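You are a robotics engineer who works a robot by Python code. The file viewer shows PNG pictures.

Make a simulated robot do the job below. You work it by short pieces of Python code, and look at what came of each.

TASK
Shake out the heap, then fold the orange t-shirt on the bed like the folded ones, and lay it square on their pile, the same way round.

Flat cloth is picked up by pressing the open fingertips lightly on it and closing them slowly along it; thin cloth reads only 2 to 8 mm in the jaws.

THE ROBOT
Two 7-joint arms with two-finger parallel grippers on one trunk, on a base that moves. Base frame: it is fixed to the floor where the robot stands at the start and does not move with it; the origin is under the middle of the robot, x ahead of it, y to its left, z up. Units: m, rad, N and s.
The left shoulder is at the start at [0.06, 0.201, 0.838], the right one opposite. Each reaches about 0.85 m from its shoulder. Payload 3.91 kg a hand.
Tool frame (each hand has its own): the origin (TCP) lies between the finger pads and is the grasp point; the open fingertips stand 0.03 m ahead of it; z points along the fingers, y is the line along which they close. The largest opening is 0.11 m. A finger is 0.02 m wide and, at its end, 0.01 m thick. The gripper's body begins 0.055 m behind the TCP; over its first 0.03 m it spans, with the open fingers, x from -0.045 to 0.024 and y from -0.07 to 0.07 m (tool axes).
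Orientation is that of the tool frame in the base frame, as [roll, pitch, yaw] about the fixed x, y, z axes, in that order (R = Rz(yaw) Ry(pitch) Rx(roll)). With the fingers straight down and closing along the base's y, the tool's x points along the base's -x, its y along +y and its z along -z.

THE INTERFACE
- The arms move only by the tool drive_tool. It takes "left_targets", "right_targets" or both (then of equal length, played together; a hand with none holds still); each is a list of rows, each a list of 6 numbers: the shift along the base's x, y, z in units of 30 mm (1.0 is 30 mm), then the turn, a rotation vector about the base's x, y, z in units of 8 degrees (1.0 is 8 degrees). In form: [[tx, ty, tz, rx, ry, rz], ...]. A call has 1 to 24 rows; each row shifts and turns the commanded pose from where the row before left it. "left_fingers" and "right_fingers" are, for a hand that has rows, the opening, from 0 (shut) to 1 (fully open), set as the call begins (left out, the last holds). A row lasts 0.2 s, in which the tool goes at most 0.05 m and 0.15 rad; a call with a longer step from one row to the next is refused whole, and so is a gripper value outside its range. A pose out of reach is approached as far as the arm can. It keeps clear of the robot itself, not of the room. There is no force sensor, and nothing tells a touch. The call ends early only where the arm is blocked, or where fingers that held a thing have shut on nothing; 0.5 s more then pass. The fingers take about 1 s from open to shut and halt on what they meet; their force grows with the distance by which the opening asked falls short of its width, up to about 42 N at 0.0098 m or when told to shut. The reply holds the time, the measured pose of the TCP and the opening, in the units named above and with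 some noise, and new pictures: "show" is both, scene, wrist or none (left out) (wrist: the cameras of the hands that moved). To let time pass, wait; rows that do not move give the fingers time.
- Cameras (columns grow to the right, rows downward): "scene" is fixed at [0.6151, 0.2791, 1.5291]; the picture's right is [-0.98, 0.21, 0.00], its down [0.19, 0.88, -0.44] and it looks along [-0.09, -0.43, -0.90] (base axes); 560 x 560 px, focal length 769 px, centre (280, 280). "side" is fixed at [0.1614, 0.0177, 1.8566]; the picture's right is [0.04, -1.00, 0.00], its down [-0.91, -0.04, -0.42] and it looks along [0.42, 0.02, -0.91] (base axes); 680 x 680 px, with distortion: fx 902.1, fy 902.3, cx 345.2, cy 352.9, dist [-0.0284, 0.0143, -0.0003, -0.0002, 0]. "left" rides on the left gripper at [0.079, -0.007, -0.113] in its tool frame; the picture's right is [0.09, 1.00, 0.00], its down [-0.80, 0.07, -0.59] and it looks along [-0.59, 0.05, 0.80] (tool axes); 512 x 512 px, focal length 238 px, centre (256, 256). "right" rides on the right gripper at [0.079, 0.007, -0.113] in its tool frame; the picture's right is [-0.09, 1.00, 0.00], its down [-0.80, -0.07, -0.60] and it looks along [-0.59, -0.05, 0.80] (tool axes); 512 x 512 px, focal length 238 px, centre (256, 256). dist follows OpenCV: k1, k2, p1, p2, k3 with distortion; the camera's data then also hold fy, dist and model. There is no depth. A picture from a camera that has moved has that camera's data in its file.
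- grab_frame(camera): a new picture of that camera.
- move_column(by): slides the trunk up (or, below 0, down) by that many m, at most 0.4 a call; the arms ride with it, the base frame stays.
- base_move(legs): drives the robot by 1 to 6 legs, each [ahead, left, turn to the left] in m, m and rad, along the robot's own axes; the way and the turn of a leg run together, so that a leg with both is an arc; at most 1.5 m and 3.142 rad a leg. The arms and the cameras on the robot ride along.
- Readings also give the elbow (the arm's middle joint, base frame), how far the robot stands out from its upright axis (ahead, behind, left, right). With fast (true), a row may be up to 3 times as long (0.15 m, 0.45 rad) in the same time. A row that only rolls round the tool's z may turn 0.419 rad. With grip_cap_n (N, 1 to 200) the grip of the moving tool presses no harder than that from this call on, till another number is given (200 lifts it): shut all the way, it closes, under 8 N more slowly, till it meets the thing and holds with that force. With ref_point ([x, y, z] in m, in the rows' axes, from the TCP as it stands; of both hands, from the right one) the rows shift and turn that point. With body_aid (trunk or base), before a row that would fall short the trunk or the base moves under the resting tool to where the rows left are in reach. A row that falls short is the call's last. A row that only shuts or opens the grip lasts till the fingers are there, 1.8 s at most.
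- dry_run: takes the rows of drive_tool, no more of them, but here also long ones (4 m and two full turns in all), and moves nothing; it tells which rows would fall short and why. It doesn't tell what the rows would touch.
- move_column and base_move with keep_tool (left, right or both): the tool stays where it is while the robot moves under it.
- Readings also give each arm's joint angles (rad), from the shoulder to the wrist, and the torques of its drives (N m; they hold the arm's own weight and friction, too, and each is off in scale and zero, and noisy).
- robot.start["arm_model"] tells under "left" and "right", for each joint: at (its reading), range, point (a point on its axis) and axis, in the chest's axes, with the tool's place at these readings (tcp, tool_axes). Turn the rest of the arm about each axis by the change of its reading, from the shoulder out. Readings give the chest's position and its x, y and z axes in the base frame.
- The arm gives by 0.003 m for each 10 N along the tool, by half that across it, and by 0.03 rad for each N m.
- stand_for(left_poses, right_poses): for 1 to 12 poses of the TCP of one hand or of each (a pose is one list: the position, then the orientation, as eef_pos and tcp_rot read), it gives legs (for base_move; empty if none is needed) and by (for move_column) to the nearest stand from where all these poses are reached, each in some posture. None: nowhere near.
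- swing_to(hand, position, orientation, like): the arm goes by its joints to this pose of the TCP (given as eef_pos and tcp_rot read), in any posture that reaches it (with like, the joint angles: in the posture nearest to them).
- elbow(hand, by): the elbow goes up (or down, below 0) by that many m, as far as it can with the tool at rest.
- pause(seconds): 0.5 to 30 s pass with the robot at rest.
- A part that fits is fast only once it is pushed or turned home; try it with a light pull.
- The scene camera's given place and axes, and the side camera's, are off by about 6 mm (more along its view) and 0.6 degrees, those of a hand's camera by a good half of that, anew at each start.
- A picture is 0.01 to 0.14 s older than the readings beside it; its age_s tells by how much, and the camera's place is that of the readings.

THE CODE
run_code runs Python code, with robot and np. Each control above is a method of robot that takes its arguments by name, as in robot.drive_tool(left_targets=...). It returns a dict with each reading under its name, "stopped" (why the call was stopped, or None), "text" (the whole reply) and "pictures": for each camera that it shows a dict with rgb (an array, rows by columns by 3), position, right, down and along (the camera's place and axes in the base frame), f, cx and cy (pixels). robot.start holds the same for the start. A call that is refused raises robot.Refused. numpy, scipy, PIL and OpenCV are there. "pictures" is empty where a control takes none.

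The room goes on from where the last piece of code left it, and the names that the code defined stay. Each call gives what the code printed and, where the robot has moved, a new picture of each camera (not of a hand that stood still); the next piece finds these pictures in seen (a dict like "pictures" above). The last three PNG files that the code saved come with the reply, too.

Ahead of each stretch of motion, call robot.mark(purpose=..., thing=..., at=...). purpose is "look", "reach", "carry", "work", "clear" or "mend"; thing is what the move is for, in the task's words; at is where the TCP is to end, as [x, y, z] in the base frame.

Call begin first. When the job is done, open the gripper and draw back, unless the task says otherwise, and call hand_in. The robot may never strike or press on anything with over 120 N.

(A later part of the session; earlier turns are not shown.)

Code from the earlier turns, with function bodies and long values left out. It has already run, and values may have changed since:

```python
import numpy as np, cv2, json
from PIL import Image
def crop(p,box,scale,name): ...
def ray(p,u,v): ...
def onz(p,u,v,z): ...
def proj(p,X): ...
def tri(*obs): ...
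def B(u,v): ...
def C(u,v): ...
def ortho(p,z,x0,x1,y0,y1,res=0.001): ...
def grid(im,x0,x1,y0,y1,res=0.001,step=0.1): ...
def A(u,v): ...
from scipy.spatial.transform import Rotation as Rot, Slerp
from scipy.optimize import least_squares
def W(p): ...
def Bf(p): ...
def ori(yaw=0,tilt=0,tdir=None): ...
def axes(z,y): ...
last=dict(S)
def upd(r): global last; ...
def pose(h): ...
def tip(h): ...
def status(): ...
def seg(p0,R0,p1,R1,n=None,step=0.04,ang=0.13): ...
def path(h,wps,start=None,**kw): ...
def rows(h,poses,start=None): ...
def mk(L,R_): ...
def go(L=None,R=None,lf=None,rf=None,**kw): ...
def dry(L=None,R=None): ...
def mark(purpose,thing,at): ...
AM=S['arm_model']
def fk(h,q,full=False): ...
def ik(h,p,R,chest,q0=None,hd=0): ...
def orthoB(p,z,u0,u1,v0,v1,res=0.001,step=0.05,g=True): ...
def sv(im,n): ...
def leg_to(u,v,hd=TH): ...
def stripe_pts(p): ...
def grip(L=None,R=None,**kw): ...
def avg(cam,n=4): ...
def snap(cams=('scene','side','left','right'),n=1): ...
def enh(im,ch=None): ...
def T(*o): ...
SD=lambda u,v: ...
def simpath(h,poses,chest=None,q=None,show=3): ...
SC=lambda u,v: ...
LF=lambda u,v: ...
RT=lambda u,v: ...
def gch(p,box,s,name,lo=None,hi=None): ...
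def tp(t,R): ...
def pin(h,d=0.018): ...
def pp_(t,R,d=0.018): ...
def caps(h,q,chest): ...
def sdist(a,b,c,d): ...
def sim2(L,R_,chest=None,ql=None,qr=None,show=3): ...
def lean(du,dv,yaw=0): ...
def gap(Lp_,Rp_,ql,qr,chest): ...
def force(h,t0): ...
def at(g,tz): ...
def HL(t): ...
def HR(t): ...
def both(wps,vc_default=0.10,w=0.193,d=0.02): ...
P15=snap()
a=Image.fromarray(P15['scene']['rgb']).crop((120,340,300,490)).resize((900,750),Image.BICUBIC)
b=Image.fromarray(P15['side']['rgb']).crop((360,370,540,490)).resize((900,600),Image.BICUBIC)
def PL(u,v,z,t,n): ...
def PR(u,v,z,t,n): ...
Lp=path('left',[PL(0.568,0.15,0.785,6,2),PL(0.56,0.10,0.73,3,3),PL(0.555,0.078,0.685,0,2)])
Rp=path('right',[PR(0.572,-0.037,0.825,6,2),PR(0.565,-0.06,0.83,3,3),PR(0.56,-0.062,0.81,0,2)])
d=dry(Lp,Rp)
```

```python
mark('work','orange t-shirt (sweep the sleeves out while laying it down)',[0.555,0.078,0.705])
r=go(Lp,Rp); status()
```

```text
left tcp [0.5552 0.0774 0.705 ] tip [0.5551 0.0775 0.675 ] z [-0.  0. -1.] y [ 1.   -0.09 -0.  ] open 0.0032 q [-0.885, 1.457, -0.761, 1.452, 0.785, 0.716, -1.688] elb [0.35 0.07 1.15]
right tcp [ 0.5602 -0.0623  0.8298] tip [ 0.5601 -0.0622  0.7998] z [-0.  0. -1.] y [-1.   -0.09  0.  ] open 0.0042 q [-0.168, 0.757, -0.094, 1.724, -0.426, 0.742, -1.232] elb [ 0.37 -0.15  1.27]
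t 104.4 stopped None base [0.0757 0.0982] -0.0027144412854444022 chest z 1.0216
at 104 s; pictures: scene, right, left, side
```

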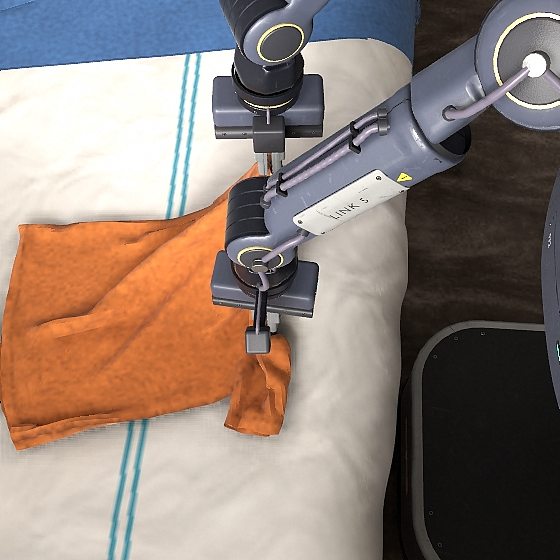

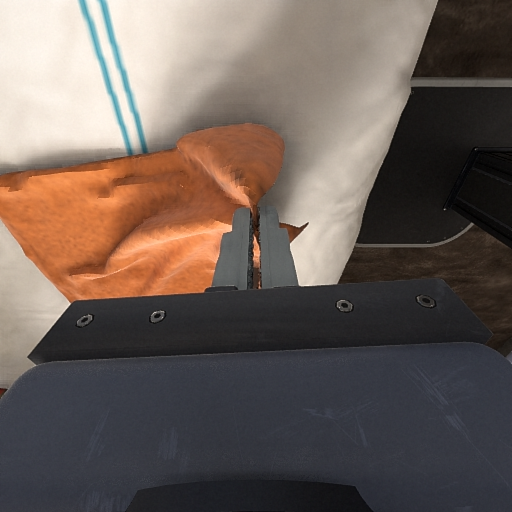

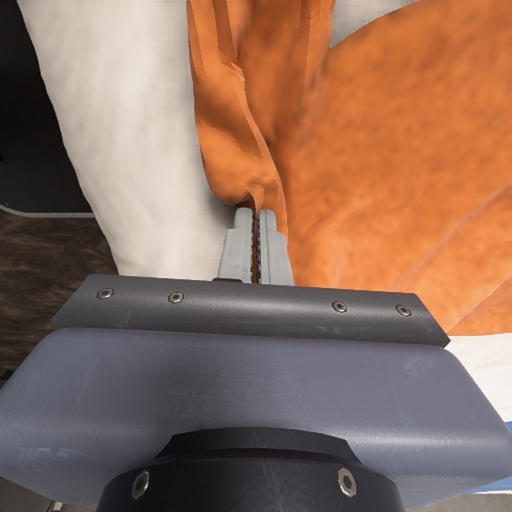

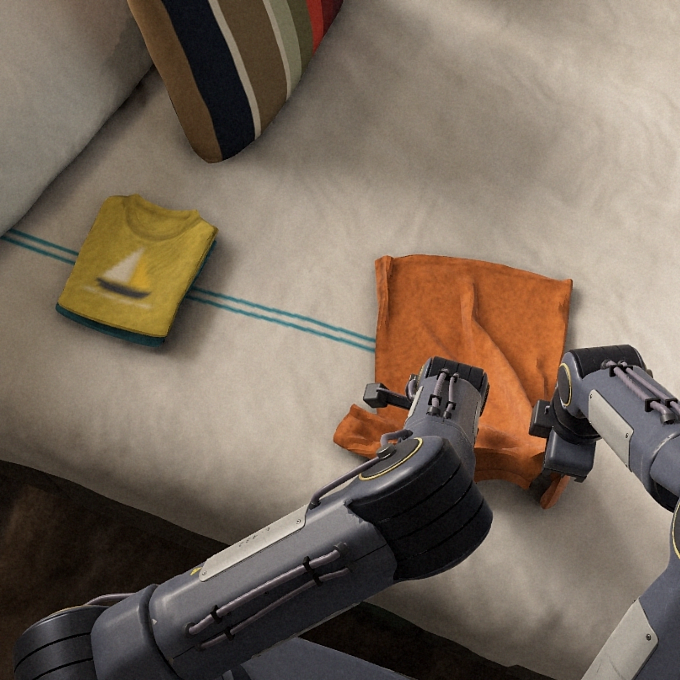

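```python
Lp=path('left',[PL(0.548,0.118,0.68,0,2),PL(0.535,0.175,0.68,0,3),PL(0.525,0.20,0.68,0,2)])
Rp=path('right',[PR(0.562,-0.022,0.79,0,2),PR(0.558,0.025,0.73,0,3),PR(0.55,0.045,0.683,0,2)])
print(np.array([round(np.linalg.norm(a[0]+0.02*a[1][:,2]-b[0]-0.02*b[1][:,2]),3) for a,b in zip(Lp,Rp)]))
sim2(Lp,Rp,show=2); d=dry(Lp,Rp)
if 'every row' in d['text']:
    mark('work','orange t-shirt (sweep the sleeves out while laying it down)',[0.55,0.045,0.703])
    r=go(Lp,Rp); status()
```

```text
[0.183 0.179 0.17  0.164 0.16  0.157 0.157]
1 L [-0.8  1.4 -0.7  1.6  0.8  0.6 -1.8] 0.0 R [-0.2  0.9 -0.1  1.7 -0.4  0.7 -1.1] 0.0 gap 0.036 fore wrist low 0.745 body
3 L [-0.8  1.4 -0.7  1.6  0.8  0.6 -1.9] 0.0 R [-0.3  1.  -0.1  1.7 -0.4  0.6 -1.1] 0.0 gap 0.038 fore fore low 0.745 body
5 L [-0.7  1.3 -0.7  1.7  0.8  0.5 -2. ] 0.0 R [-0.3  1.1 -0.1  1.6 -0.4  0.6 -1. ] 0.0 gap 0.042 fore fore low 0.745 body
6 L [-0.7  1.3 -0.7  1.7  0.8  0.5 -2. ] 0.0 R [-0.3  1.2 -0.1  1.6 -0.4  0.5 -1. ] 0.0 gap 0.046 fore fore low 0.745 body
every row is in reach
left tcp [0.5249 0.2009 0.7005] tip [0.5249 0.2008 0.6705] z [-0. -0. -1.] y [ 1.   -0.09 -0.  ] open 0.0035 q [-0.672, 1.276, -0.703, 1.756, 0.819, 0.483, -2.058] elb [0.39 0.15 1.18]
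right tcp [0.5496 0.0452 0.703 ] tip [0.5495 0.0452 0.673 ] z [-0. -0. -1.] y [-1.   -0.09  0.  ] open 0.0042 q [-0.346, 1.168, -0.148, 1.611, -0.424, 0.503, -0.991] elb [ 0.43 -0.05  1.18]
t 106.9 stopped None base [0.0757 0.0982] -0.0027144412854444022 chest z 1.0216
at 107 s; pictures: scene, right, left, side
```

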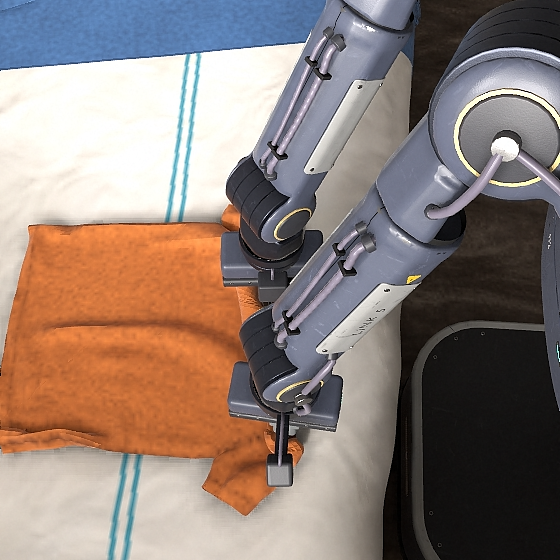

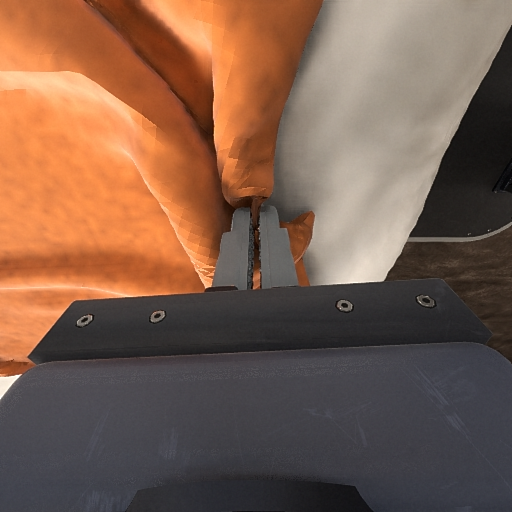

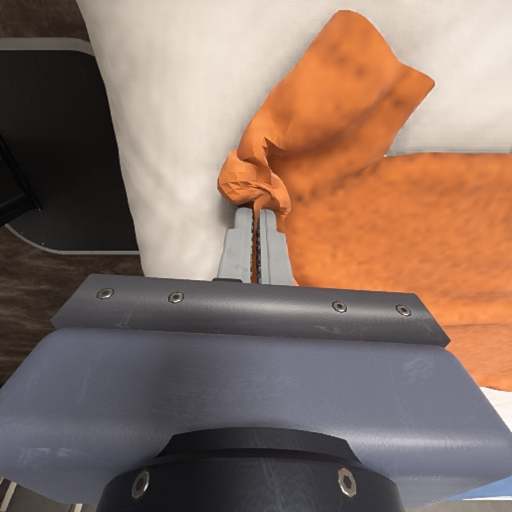

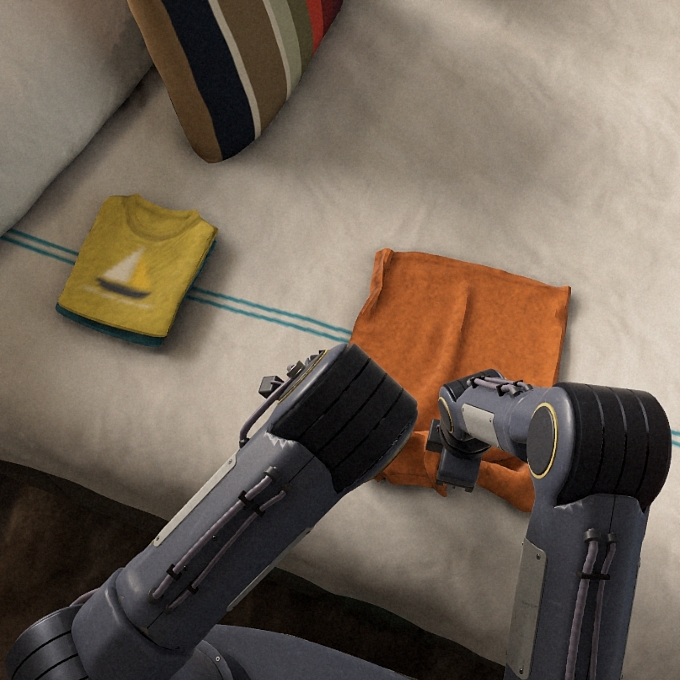

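```python
Lp=path('left',[PL(0.462,0.196,0.676,0,4)])
Rp=path('right',[PR(0.470,0.004,0.676,0,4)])
mark('work','orange t-shirt (pull it flat)',[0.462,0.196,0.696])
r=go(Lp,Rp); status()
P16=snap()
bx=(0.38,0.9,-0.18,0.38)
sv(orthoB(P16['side'],0.666,*bx,res=0.0006),'a.png'); sv(orthoB(P16['scene'],0.666,*bx,res=0.0006),'b.png')
```

```text
left tcp [0.4618 0.1961 0.6961] tip [0.4618 0.196  0.6661] z [-0. -0. -1.] y [ 1.   -0.09 -0.  ] open 0.0032 q [-0.665, 1.204, -0.567, 1.967, 0.864, 0.274, -2.115] elb [0.38 0.16 1.2 ]
right tcp [0.4701 0.0046 0.6963] tip [0.4701 0.0047 0.6663] z [-0.  0. -1.] y [-1.   -0.09  0.  ] open 0.0042 q [-0.398, 1.1, -0.258, 1.941, -0.478, 0.232, -0.92] elb [ 0.41 -0.04  1.21]
t 108.1 stopped None base [0.0757 0.0982] -0.0027144412854444022 chest z 1.0216
at 108 s; pictures: scene, right, left, side, a.png, b.png
```

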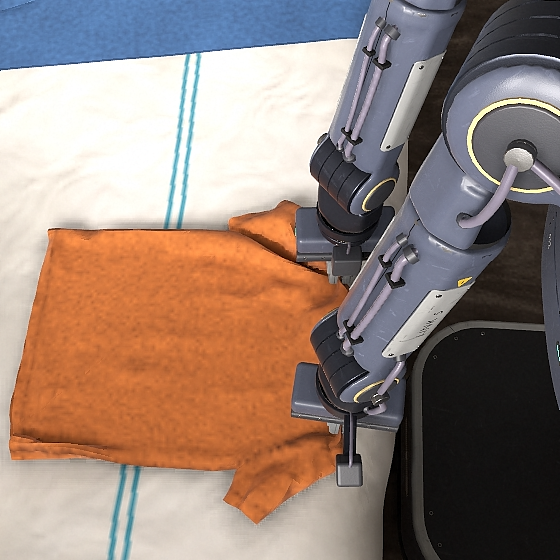

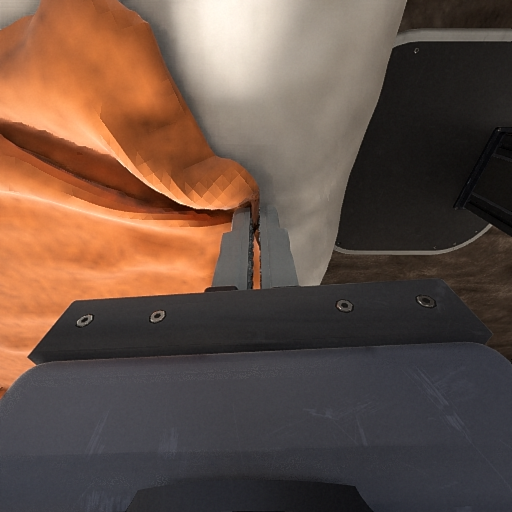

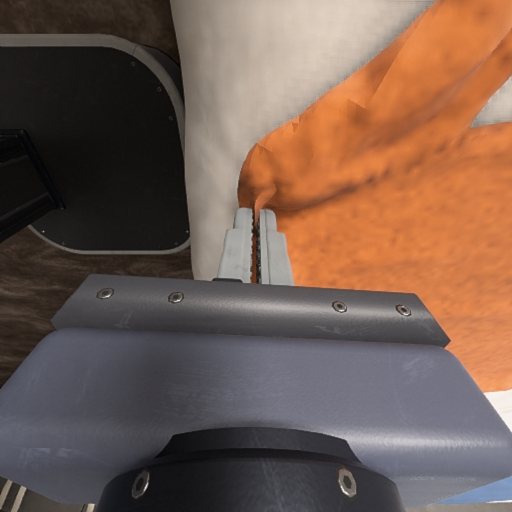

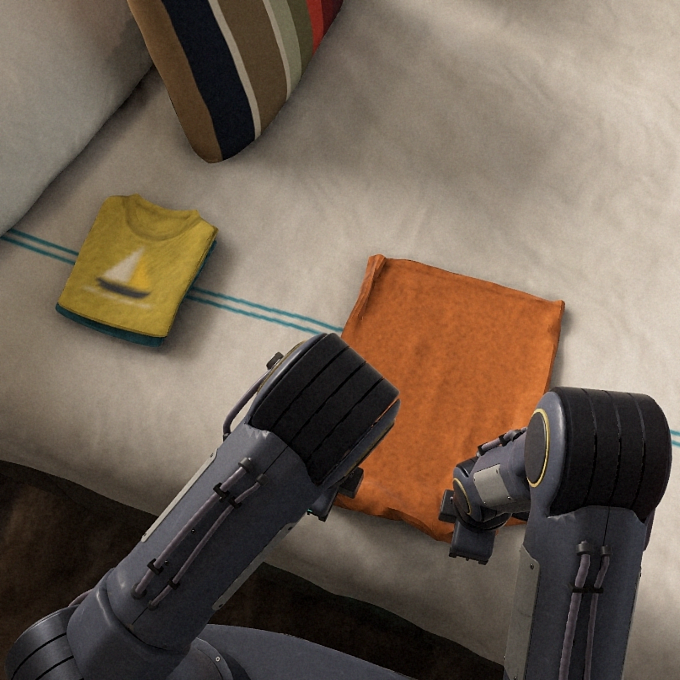

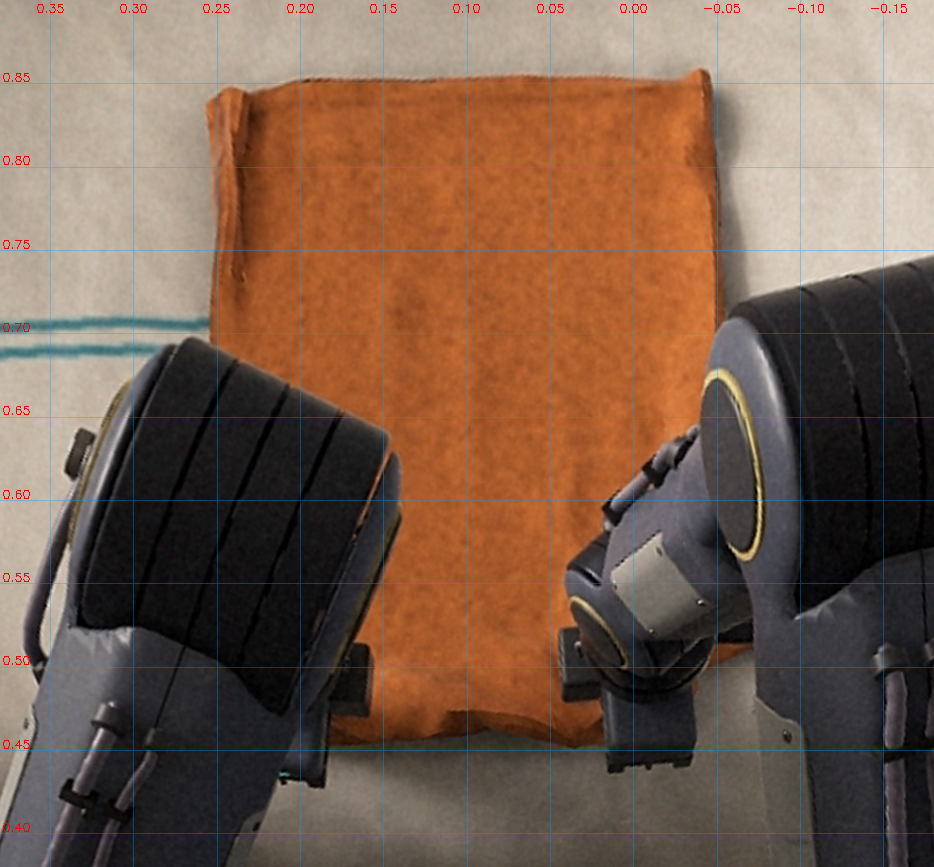

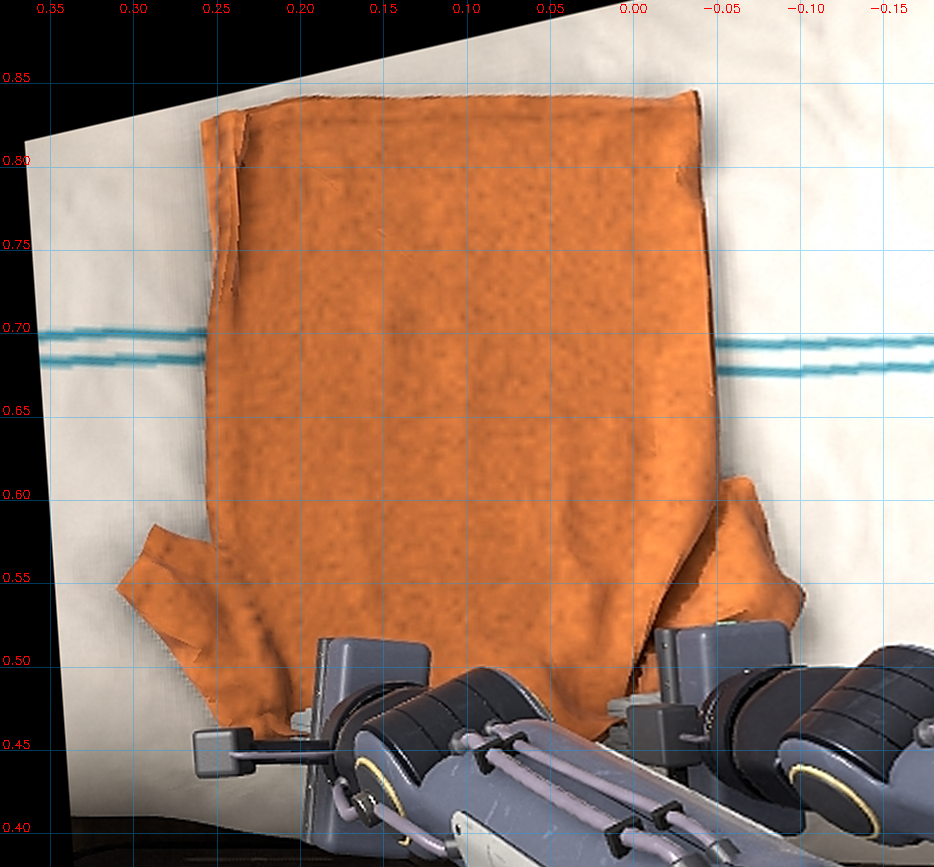

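```python
Lp=path('left',[PL(0.452,0.193,0.735,-8,3)])
Rp=path('right',[PR(0.458,0.009,0.735,-8,3)])
mark('mend','orange t-shirt (free the tucked collar)',[0.455,0.193,0.755])
r=go(Lp,Rp); status()
P17=snap()
crop(P17['side'],(290,440,540,600),4.2,'a.png')
```

```text
left tcp [0.4555 0.1932 0.7549] tip [0.4514 0.1934 0.7252] z [-0.14  0.01 -0.99] y [ 0.99 -0.09 -0.14] open 0.0032 q [-0.846, 1.152, -0.782, 1.941, 0.754, 0.639, -1.986] elb [0.34 0.13 1.23]
right tcp [0.4609 0.0086 0.7546] tip [0.4566 0.0086 0.7249] z [-0.14 -0.   -0.99] y [-0.99 -0.09  0.14] open 0.0042 q [-0.319, 0.937, -0.112, 1.92, -0.41, 0.552, -1.011] elb [ 0.4  -0.09  1.24]
t 109.3 stopped None base [0.0757 0.0982] -0.0027144412854444022 chest z 1.0223
at 109 s; pictures: scene, right, left, side, a.png
```

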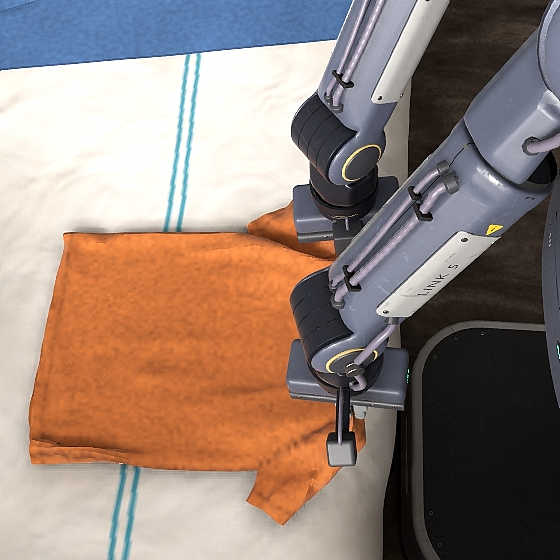

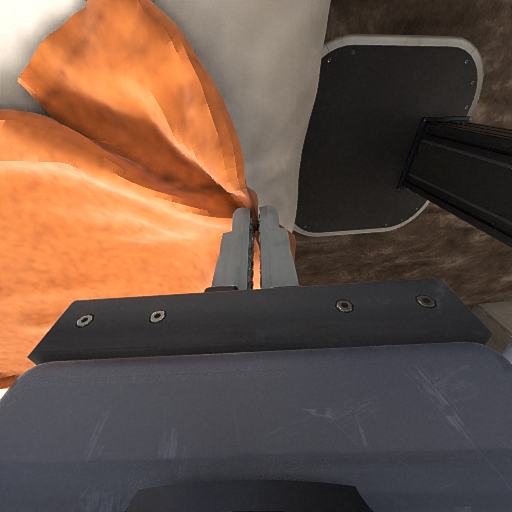

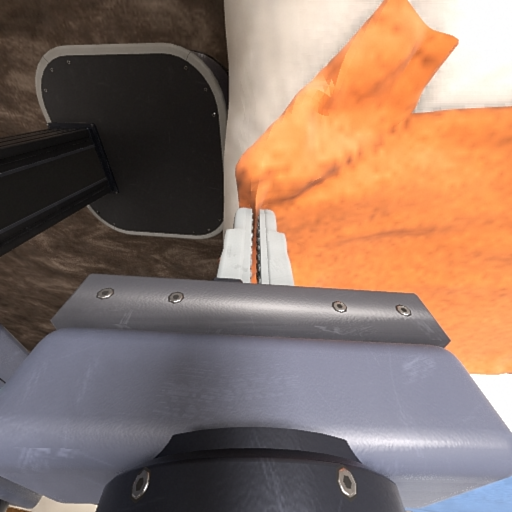

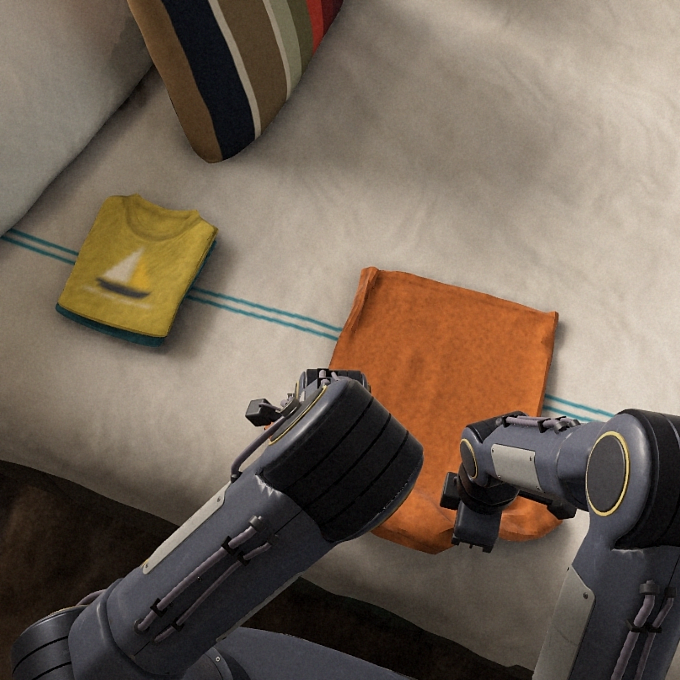

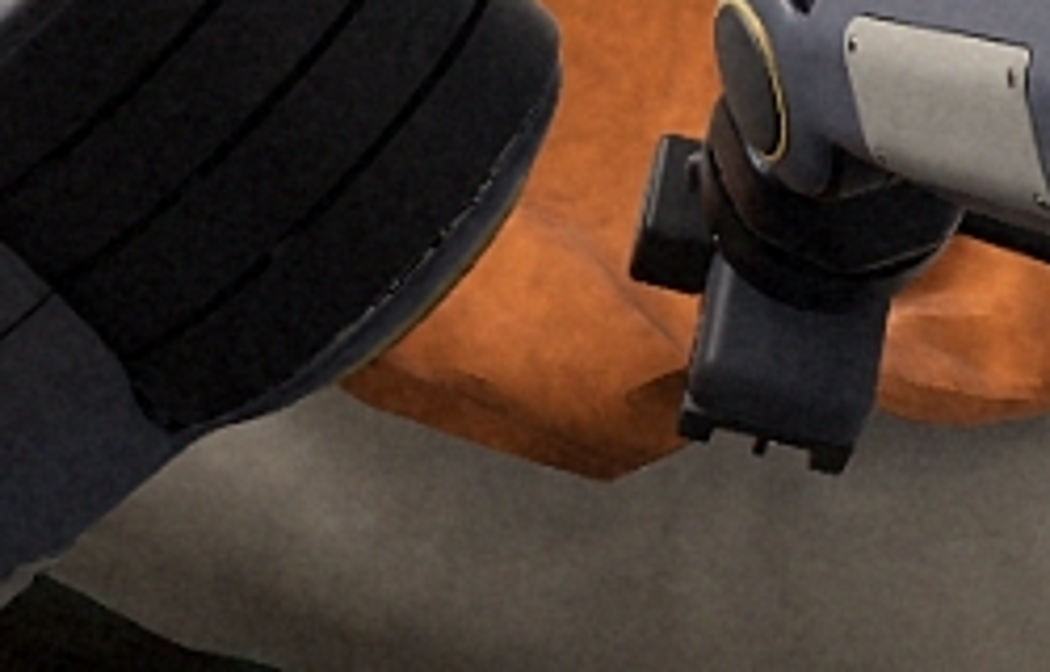

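```python
Lp=path('left',[PL(0.452,0.193,0.718,-8,1),PL(0.470,0.194,0.698,-6,2),PL(0.480,0.195,0.674,0,2)])
Rp=path('right',[PR(0.458,0.009,0.718,-8,1),PR(0.476,0.009,0.698,-6,2),PR(0.486,0.009,0.674,0,2)])
mark('mend','orange t-shirt (lay the collar flat)',[0.48,0.195,0.694])
r=go(Lp,Rp); status()
P17=snap()
crop(P17['side'],(290,420,560,600),4,'a.png')
```

```text
left tcp [0.479  0.1954 0.6946] tip [0.4791 0.1953 0.6646] z [ 0. -0. -1.] y [ 1.   -0.09  0.  ] open 0.0024 q [-0.682, 1.237, -0.616, 1.908, 0.883, 0.337, -2.126] elb [0.38 0.15 1.2 ]
right tcp [0.4845 0.009  0.6961] tip [0.4846 0.009  0.6661] z [ 0.  0. -1.] y [-1.   -0.09 -0.  ] open 0.0032 q [-0.377, 1.108, -0.236, 1.885, -0.482, 0.279, -0.925] elb [ 0.42 -0.05  1.2 ]
t 111.1 stopped None base [0.0757 0.0982] -0.0027144412854444022 chest z 1.0213
at 111 s; pictures: scene, right, left, side, a.png
```

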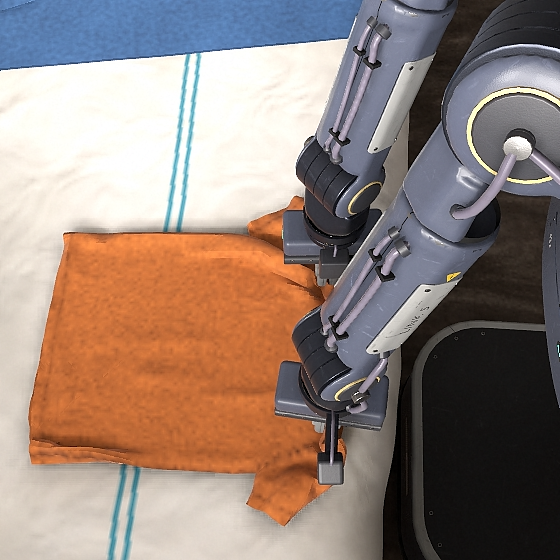

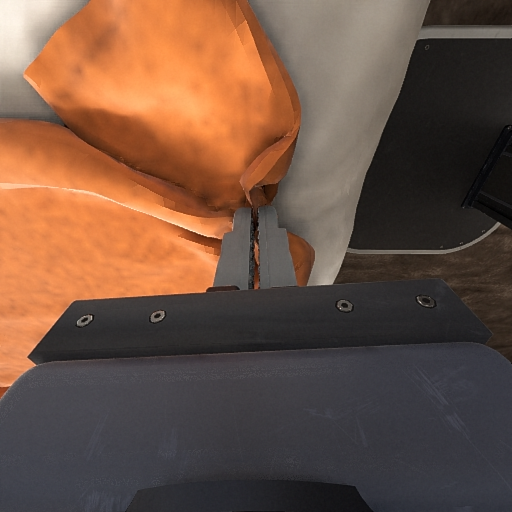

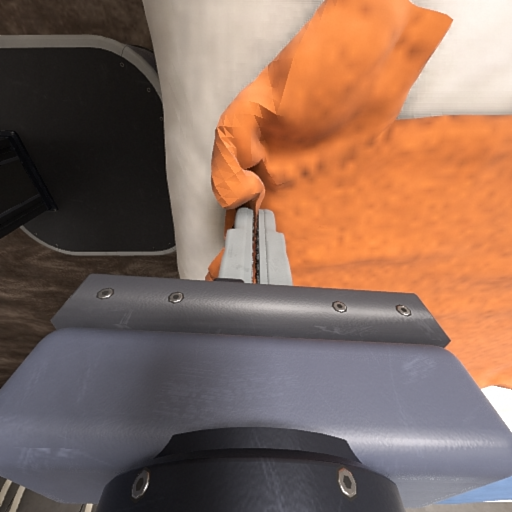

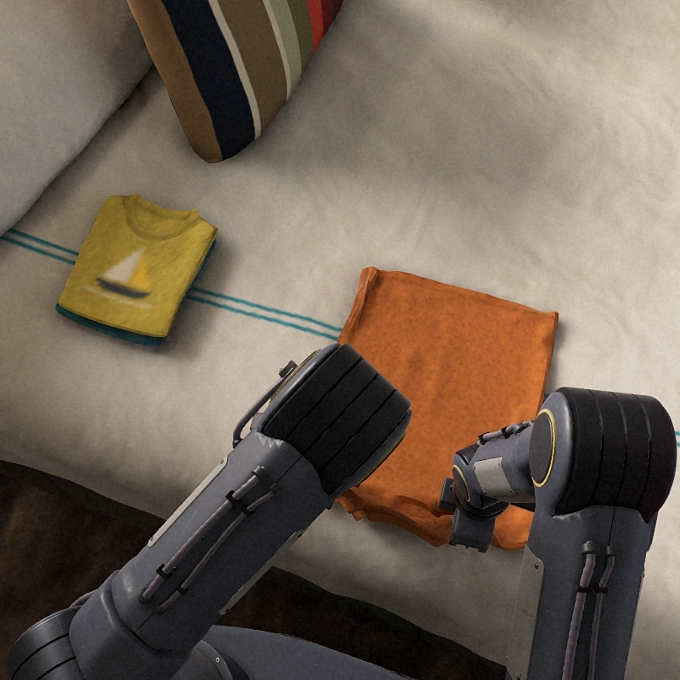

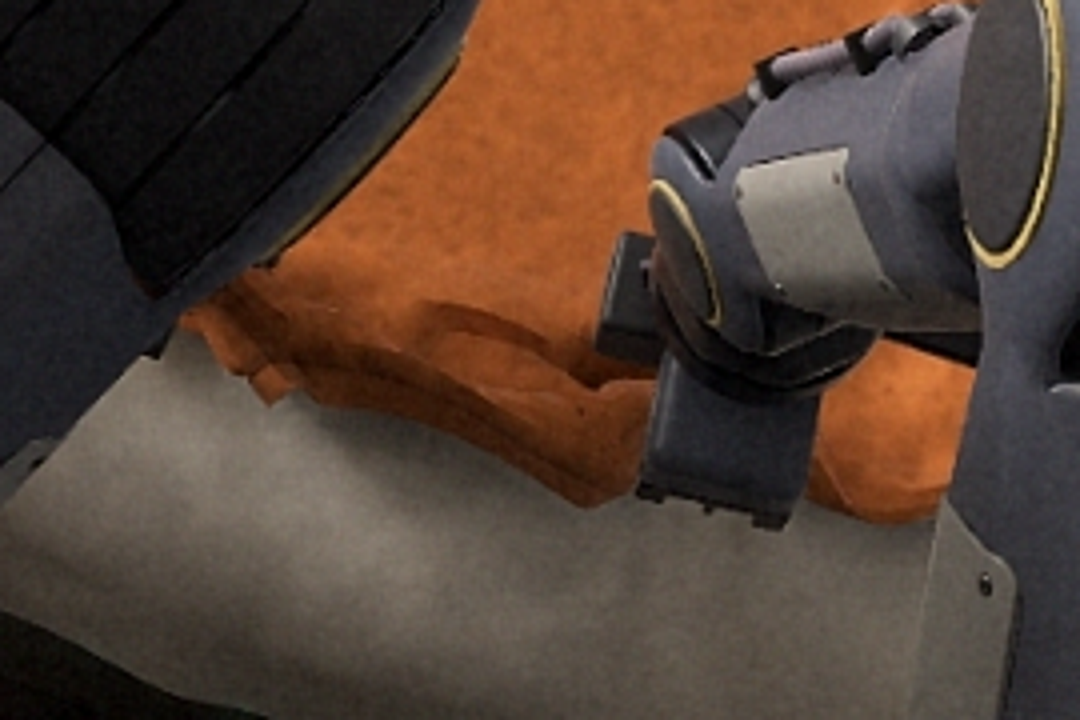

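```python
mark('work','orange t-shirt (smooth the shoulders and let go)',[0.445,0.197,0.692])
Lp=path('left',[PL(0.468,0.196,0.6715,0,1),PL(0.448,0.198,0.671,0,3)])
Rp=path('right',[PR(0.473,0.007,0.6725,0,1),PR(0.453,0.005,0.672,0,3)])
r=go(Lp,Rp,lf=0.3,rf=0.3); status()
P18=snap()
crop(P18['side'],(290,420,560,600),4,'a.png')
```

```text
left tcp [0.449  0.1982 0.6902] tip [0.449  0.1981 0.6602] z [-0. -0. -1.] y [ 1.   -0.08 -0.  ] open 0.0333 q [-0.641, 1.199, -0.527, 2.005, 0.908, 0.211, -2.166] elb [0.39 0.17 1.2 ]
right tcp [0.4576 0.006  0.6925] tip [0.458  0.0061 0.6625] z [ 0.02  0.   -1.  ] y [-1.   -0.09 -0.02] open 0.0333 q [-0.438, 1.114, -0.291, 1.988, -0.487, 0.161, -0.88] elb [ 0.41 -0.03  1.2 ]
t 112.6 stopped None base [0.0759 0.0981] -0.0027144412854444022 chest z 1.0211
at 113 s; pictures: scene, right, left, side, a.png
```

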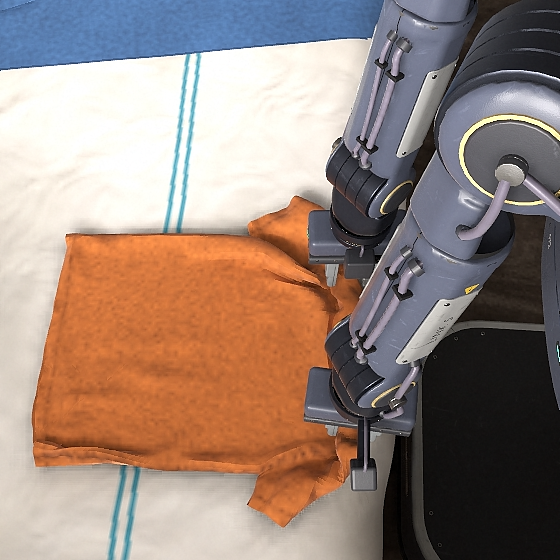

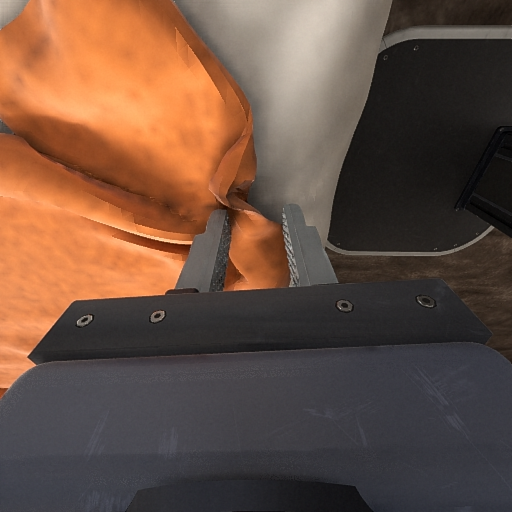

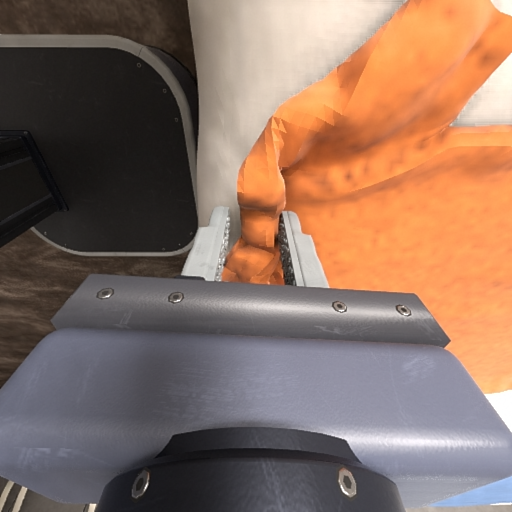

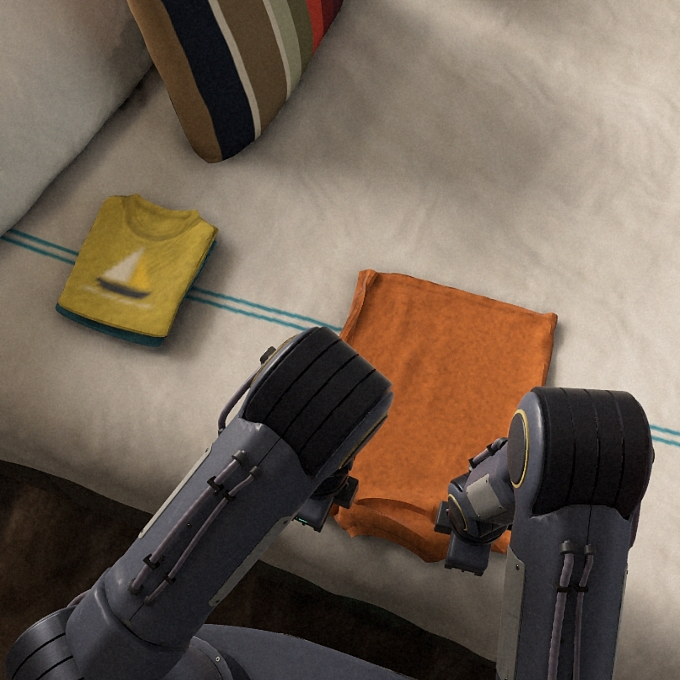

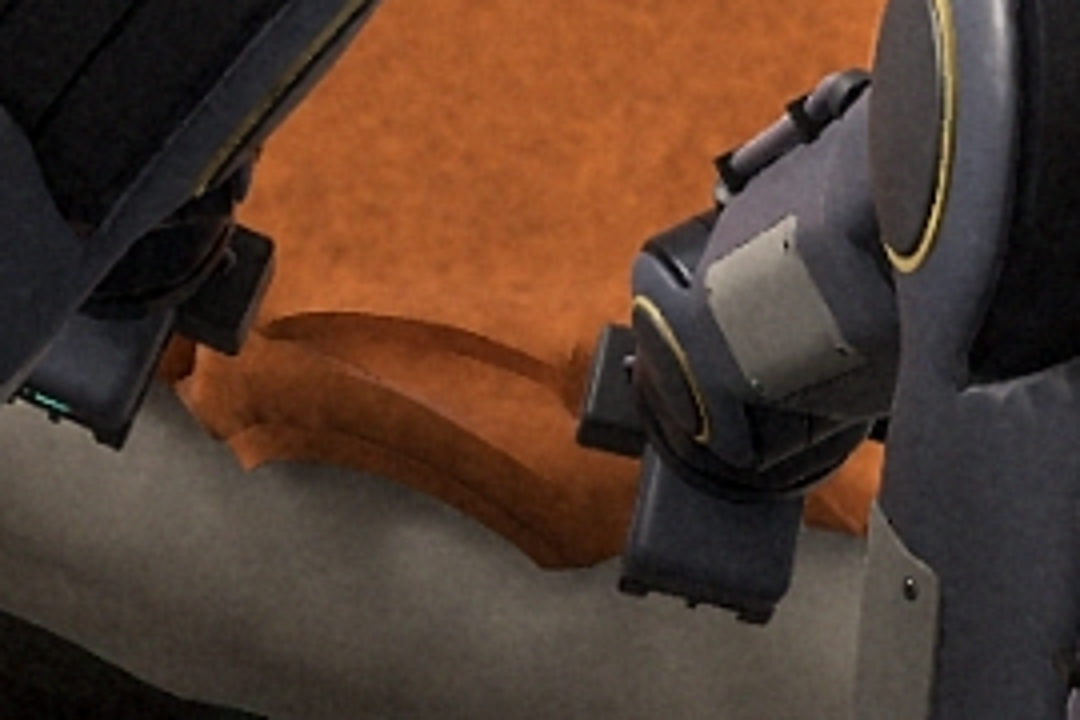

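```python
def ik_sw(h,p,R,chest,sw,q0):
    """sw: elbow swivel from straight up, positive = outwards (deg)"""
    chest=np.array(chest); pc=np.array(p)-chest; rg=np.array(AM[h]['range']); q0=np.clip(np.array(q0,float),rg[:,0]+.031,rg[:,1]-.031)
    def f(q):
        a,b,pts=fk(h,q,True); return np.r_[a-pc,0.2*Rot.from_matrix(b@R.T).as_rotvec(),0.05*np.radians(swv(h,pts)-sw),0.0005*(q-q0)]
    s=least_squares(f,q0,bounds=(rg[:,0]+.03,rg[:,1]-.03)); return s.x,np.linalg.norm(s.fun[:6])
def swv(h,pts):
    a=pts[5]-pts[1]; a/=np.linalg.norm(a); e=pts[3]-pts[1]; e-=a*(e@a)
    up=np.array([0,0,1.])-a*a[2]; up/=np.linalg.norm(up); o=np.cross(up,a)*(1 if h=='left' else -1)
    return np.degrees(np.arctan2(e@o,e@up))
print({h:swv(h,fk(h,last[h+'_joint angles'],True)[2]) for h in ('left','right')})
def gapq(ql,qr,chest):
    cl,cr=caps('left',ql,chest),caps('right',qr,chest)
    return min((round(float(sdist(a[0],a[1],b[0],b[1])-a[2]-b[2]),3),a[3],b[3]) for a in cl for b in cr)
qL0=[-0.1,1.2,0,0.8,-0.4,0.9,0.3]; qR0=[-0.6,1.0,0.1,1.4,-0.4,0.8,1.0]
for cz in (1.02,0.92):
 for cv in (0.10,0.2):
  ch=np.array([0.078,cv,cz])
  for swl in (-15,20,50):
   for tr_ in (0,25):
    out=[]
    for (lv,rv,dz) in ((0.24,0.31,0),(0.19,0.19,0.09),(0.14,0.075,0.01)):
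        RL_=ori(0,27); RR_=ori(0,tr_)
        ql,el=ik_sw('left',tp([0.795,lv,0.662+dz*0.4],RL_),RL_,ch,swl,qL0); qr,er=ik_sw('right',tp([0.53,rv,0.662+dz],RR_),RR_,ch,20,qR0)
        out.append((gapq(ql,qr,ch),round(float(max(el,er)),3)))
    print(cz,cv,swl,tr_,out)
```

```text
{'left': np.float64(-10.228098935820132), 'right': np.float64(4.5227309271859095)}
1.02 0.1 -15 0 [((-0.042, 'fore', 'fore'), 0.0), ((-0.071, 'fore', 'fore'), 0.0), ((-0.0, 'fore', 'fore'), 0.0)]
1.02 0.1 -15 25 [((-0.047, 'up', 'fore'), 0.0), ((-0.026, 'up', 'fore'), 0.0), ((0.042, 'fore', 'fore'), 0.0)]
1.02 0.1 20 0 [((-0.027, 'fore', 'fore'), 0.0), ((-0.04, 'fore', 'fore'), 0.0), ((0.027, 'fore', 'fore'), 0.0)]
1.02 0.1 20 25 [((0.007, 'up', 'fore'), 0.0), ((0.035, 'fore', 'fore'), 0.0), ((0.093, 'cam', 'body'), 0.0)]
1.02 0.1 50 0 [((-0.038, 'fore', 'fore'), 0.0), ((-0.015, 'fore', 'fore'), 0.0), ((0.04, 'fore', 'fore'), 0.0)]
1.02 0.1 50 25 [((0.028, 'up', 'fore'), 0.0), ((0.052, 'fore', 'fore'), 0.0), ((0.093, 'cam', 'body'), 0.0)]
1.02 0.2 -15 0 [((-0.069, 'fore', 'fore'), 0.0), ((-0.068, 'fore', 'fore'), 0.0), ((0.011, 'fore', 'fore'), 0.0)]
1.02 0.2 -15 25 [((-0.049, 'up', 'fore'), 0.0), ((-0.01, 'fore', 'fore'), 0.0), ((0.065, 'fore', 'fore'), 0.0)]
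1.02 0.2 20 0 [((-0.039, 'fore', 'fore'), 0.0), ((-0.03, 'fore', 'fore'), 0.0), ((0.03, 'fore', 'fore'), 0.0)]
1.02 0.2 20 25 [((0.014, 'up', 'fore'), 0.0), ((0.038, 'fore', 'fore'), 0.0), ((0.093, 'cam', 'body'), 0.0)]
1.02 0.2 50 0 [((-0.037, 'fore', 'fore'), 0.0), ((-0.005, 'fore', 'fore'), 0.0), ((0.039, 'fore', 'fore'), 0.0)]
1.02 0.2 50 25 [((0.036, 'fore', 'fore'), 0.0), ((0.057, 'fore', 'body'), 0.0), ((0.093, 'cam', 'body'), 0.0)]
0.92 0.1 -15 0 [((-0.052, 'fore', 'fore'), 0.0), ((-0.094, 'fore', 'fore'), 0.0), ((-0.009, 'fore', 'fore'), 0.0)]
0.92 0.1 -15 25 [((-0.05, 'up', 'fore'), 0.0), ((-0.035, 'up', 'fore'), 0.0), ((0.042, 'fore', 'fore'), 0.0)]
0.92 0.1 20 0 [((-0.041, 'fore', 'fore'), 0.0), ((-0.046, 'fore', 'fore'), 0.0), ((0.024, 'fore', 'fore'), 0.0)]
0.92 0.1 20 25 [((0.002, 'up', 'fore'), 0.0), ((0.015, 'fore', 'fore'), 0.0), ((0.09, 'fore', 'fore'), 0.0)]
0.92 0.1 50 0 [((-0.053, 'fore', 'fore'), 0.0), ((-0.011, 'fore', 'fore'), 0.0), ((0.041, 'fore', 'fore'), 0.0)]
0.92 0.1 50 25 [((0.015, 'up', 'fore'), 0.0), ((0.042, 'fore', 'body'), 0.0), ((0.093, 'cam', 'body'), 0.0)]
0.92 0.2 -15 0 [((-0.072, 'fore', 'fore'), 0.0), ((-0.072, 'fore', 'fore'), 0.0), ((0.007, 'fore', 'fore'), 0.0)]
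0.92 0.2 -15 25 [((-0.043, 'up', 'fore'), 0.0), ((-0.025, 'fore', 'fore'), 0.0), ((0.059, 'fore', 'fore'), 0.0)]
0.92 0.2 20 0 [((-0.046, 'fore', 'fore'), 0.0), ((-0.029, 'fore', 'fore'), 0.0), ((0.031, 'fore', 'fore'), 0.0)]
0.92 0.2 20 25 [((0.017, 'up', 'fore'), 0.0), ((0.027, 'fore', 'fore'), 0.0), ((0.093, 'cam', 'body'), 0.0)]
0.92 0.2 50 0 [((-0.048, 'fore', 'fore'), 0.0), ((0.0, 'fore', 'wrist'), 0.0), ((0.044, 'fore', 'fore'), 0.0)]
0.92 0.2 50 25 [((0.033, 'fore', 'fore'), 0.0), ((0.043, 'fore', 'body'), 0.0), ((0.093, 'cam', 'body'), 0.0)]
at 113 s; pictures: none, as the robot has not moved
```

```python
pl,Rl=pose('left'); pr,Rr=pose('right')
Lp=path('left',[(pl+[0,0.003,0.04],Rl,2),([0.53,0.305,0.775],ori(0),12)])
Rp=path('right',[(pr+[0,-0.003,0.04],Rr,2),([0.53,-0.105,0.775],ori(0),12)])
sim2(Lp,Rp,show=5); d=dry(Lp,Rp)
if 'every row' in d['text']:
    mark('reach','orange t-shirt (both cuffs)',[0.54,0.305,0.692])
    r=go(Lp,Rp,lf=0.37,rf=0.37); status()
    P19=snap()
    bx=(0.38,0.9,-0.18,0.38)
    sv(orthoB(P19['side'],0.666,*bx,res=0.0006),'c.png')
    sv(orthoB(P19['left'],0.668,0.40,0.66,0.13,0.40,res=0.0003,step=0.02),'a.png'); sv(orthoB(P19['right'],0.668,0.40,0.66,-0.19,0.08,res=0.0003,step=0.02),'b.png')
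```

```text
4 L [-0.8  1.1 -0.8  2.   0.9  0.4 -1.8] 0.0 R [-0.4  0.9 -0.3  2.  -0.3  0.3 -0.7] 0.0 gap 0.105 up up low 0.786 body
9 L [-0.8  1.2 -1.   1.9  1.   0.6 -1.3] 0.0 R [-0.4  0.9 -0.4  1.9 -0.1  0.4 -0.4] 0.0 gap 0.110 up up low 0.805 body
13 L [-0.7  1.2 -1.1  1.8  1.1  0.8 -0.8] 0.0 R [-0.4  0.9 -0.5  1.8  0.1  0.5 -0.1] 0.0 gap 0.114 up up low 0.820 body
every row is in reach
left tcp [0.53   0.3044 0.7747] tip [0.5298 0.3043 0.7447] z [-0.01 -0.   -1.  ] y [-0.  1. -0.] open 0.0413 q [-0.731, 1.258, -1.155, 1.838, 1.087, 0.829, -0.834] elb [0.38 0.13 1.19]
right tcp [ 0.5272 -0.1054  0.7717] tip [ 0.5271 -0.105   0.7417] z [-0.    0.01 -1.  ] y [0.01 1.   0.01] open 0.0403 q [-0.351, 0.881, -0.538, 1.85, 0.147, 0.485, -0.134] elb [ 0.38 -0.09  1.25]
t 115.8 stopped None base [0.0757 0.0982] -0.0027144412854444022 chest z 1.0213
at 116 s; pictures: scene, right, left, side, c.png, a.png, b.png
```

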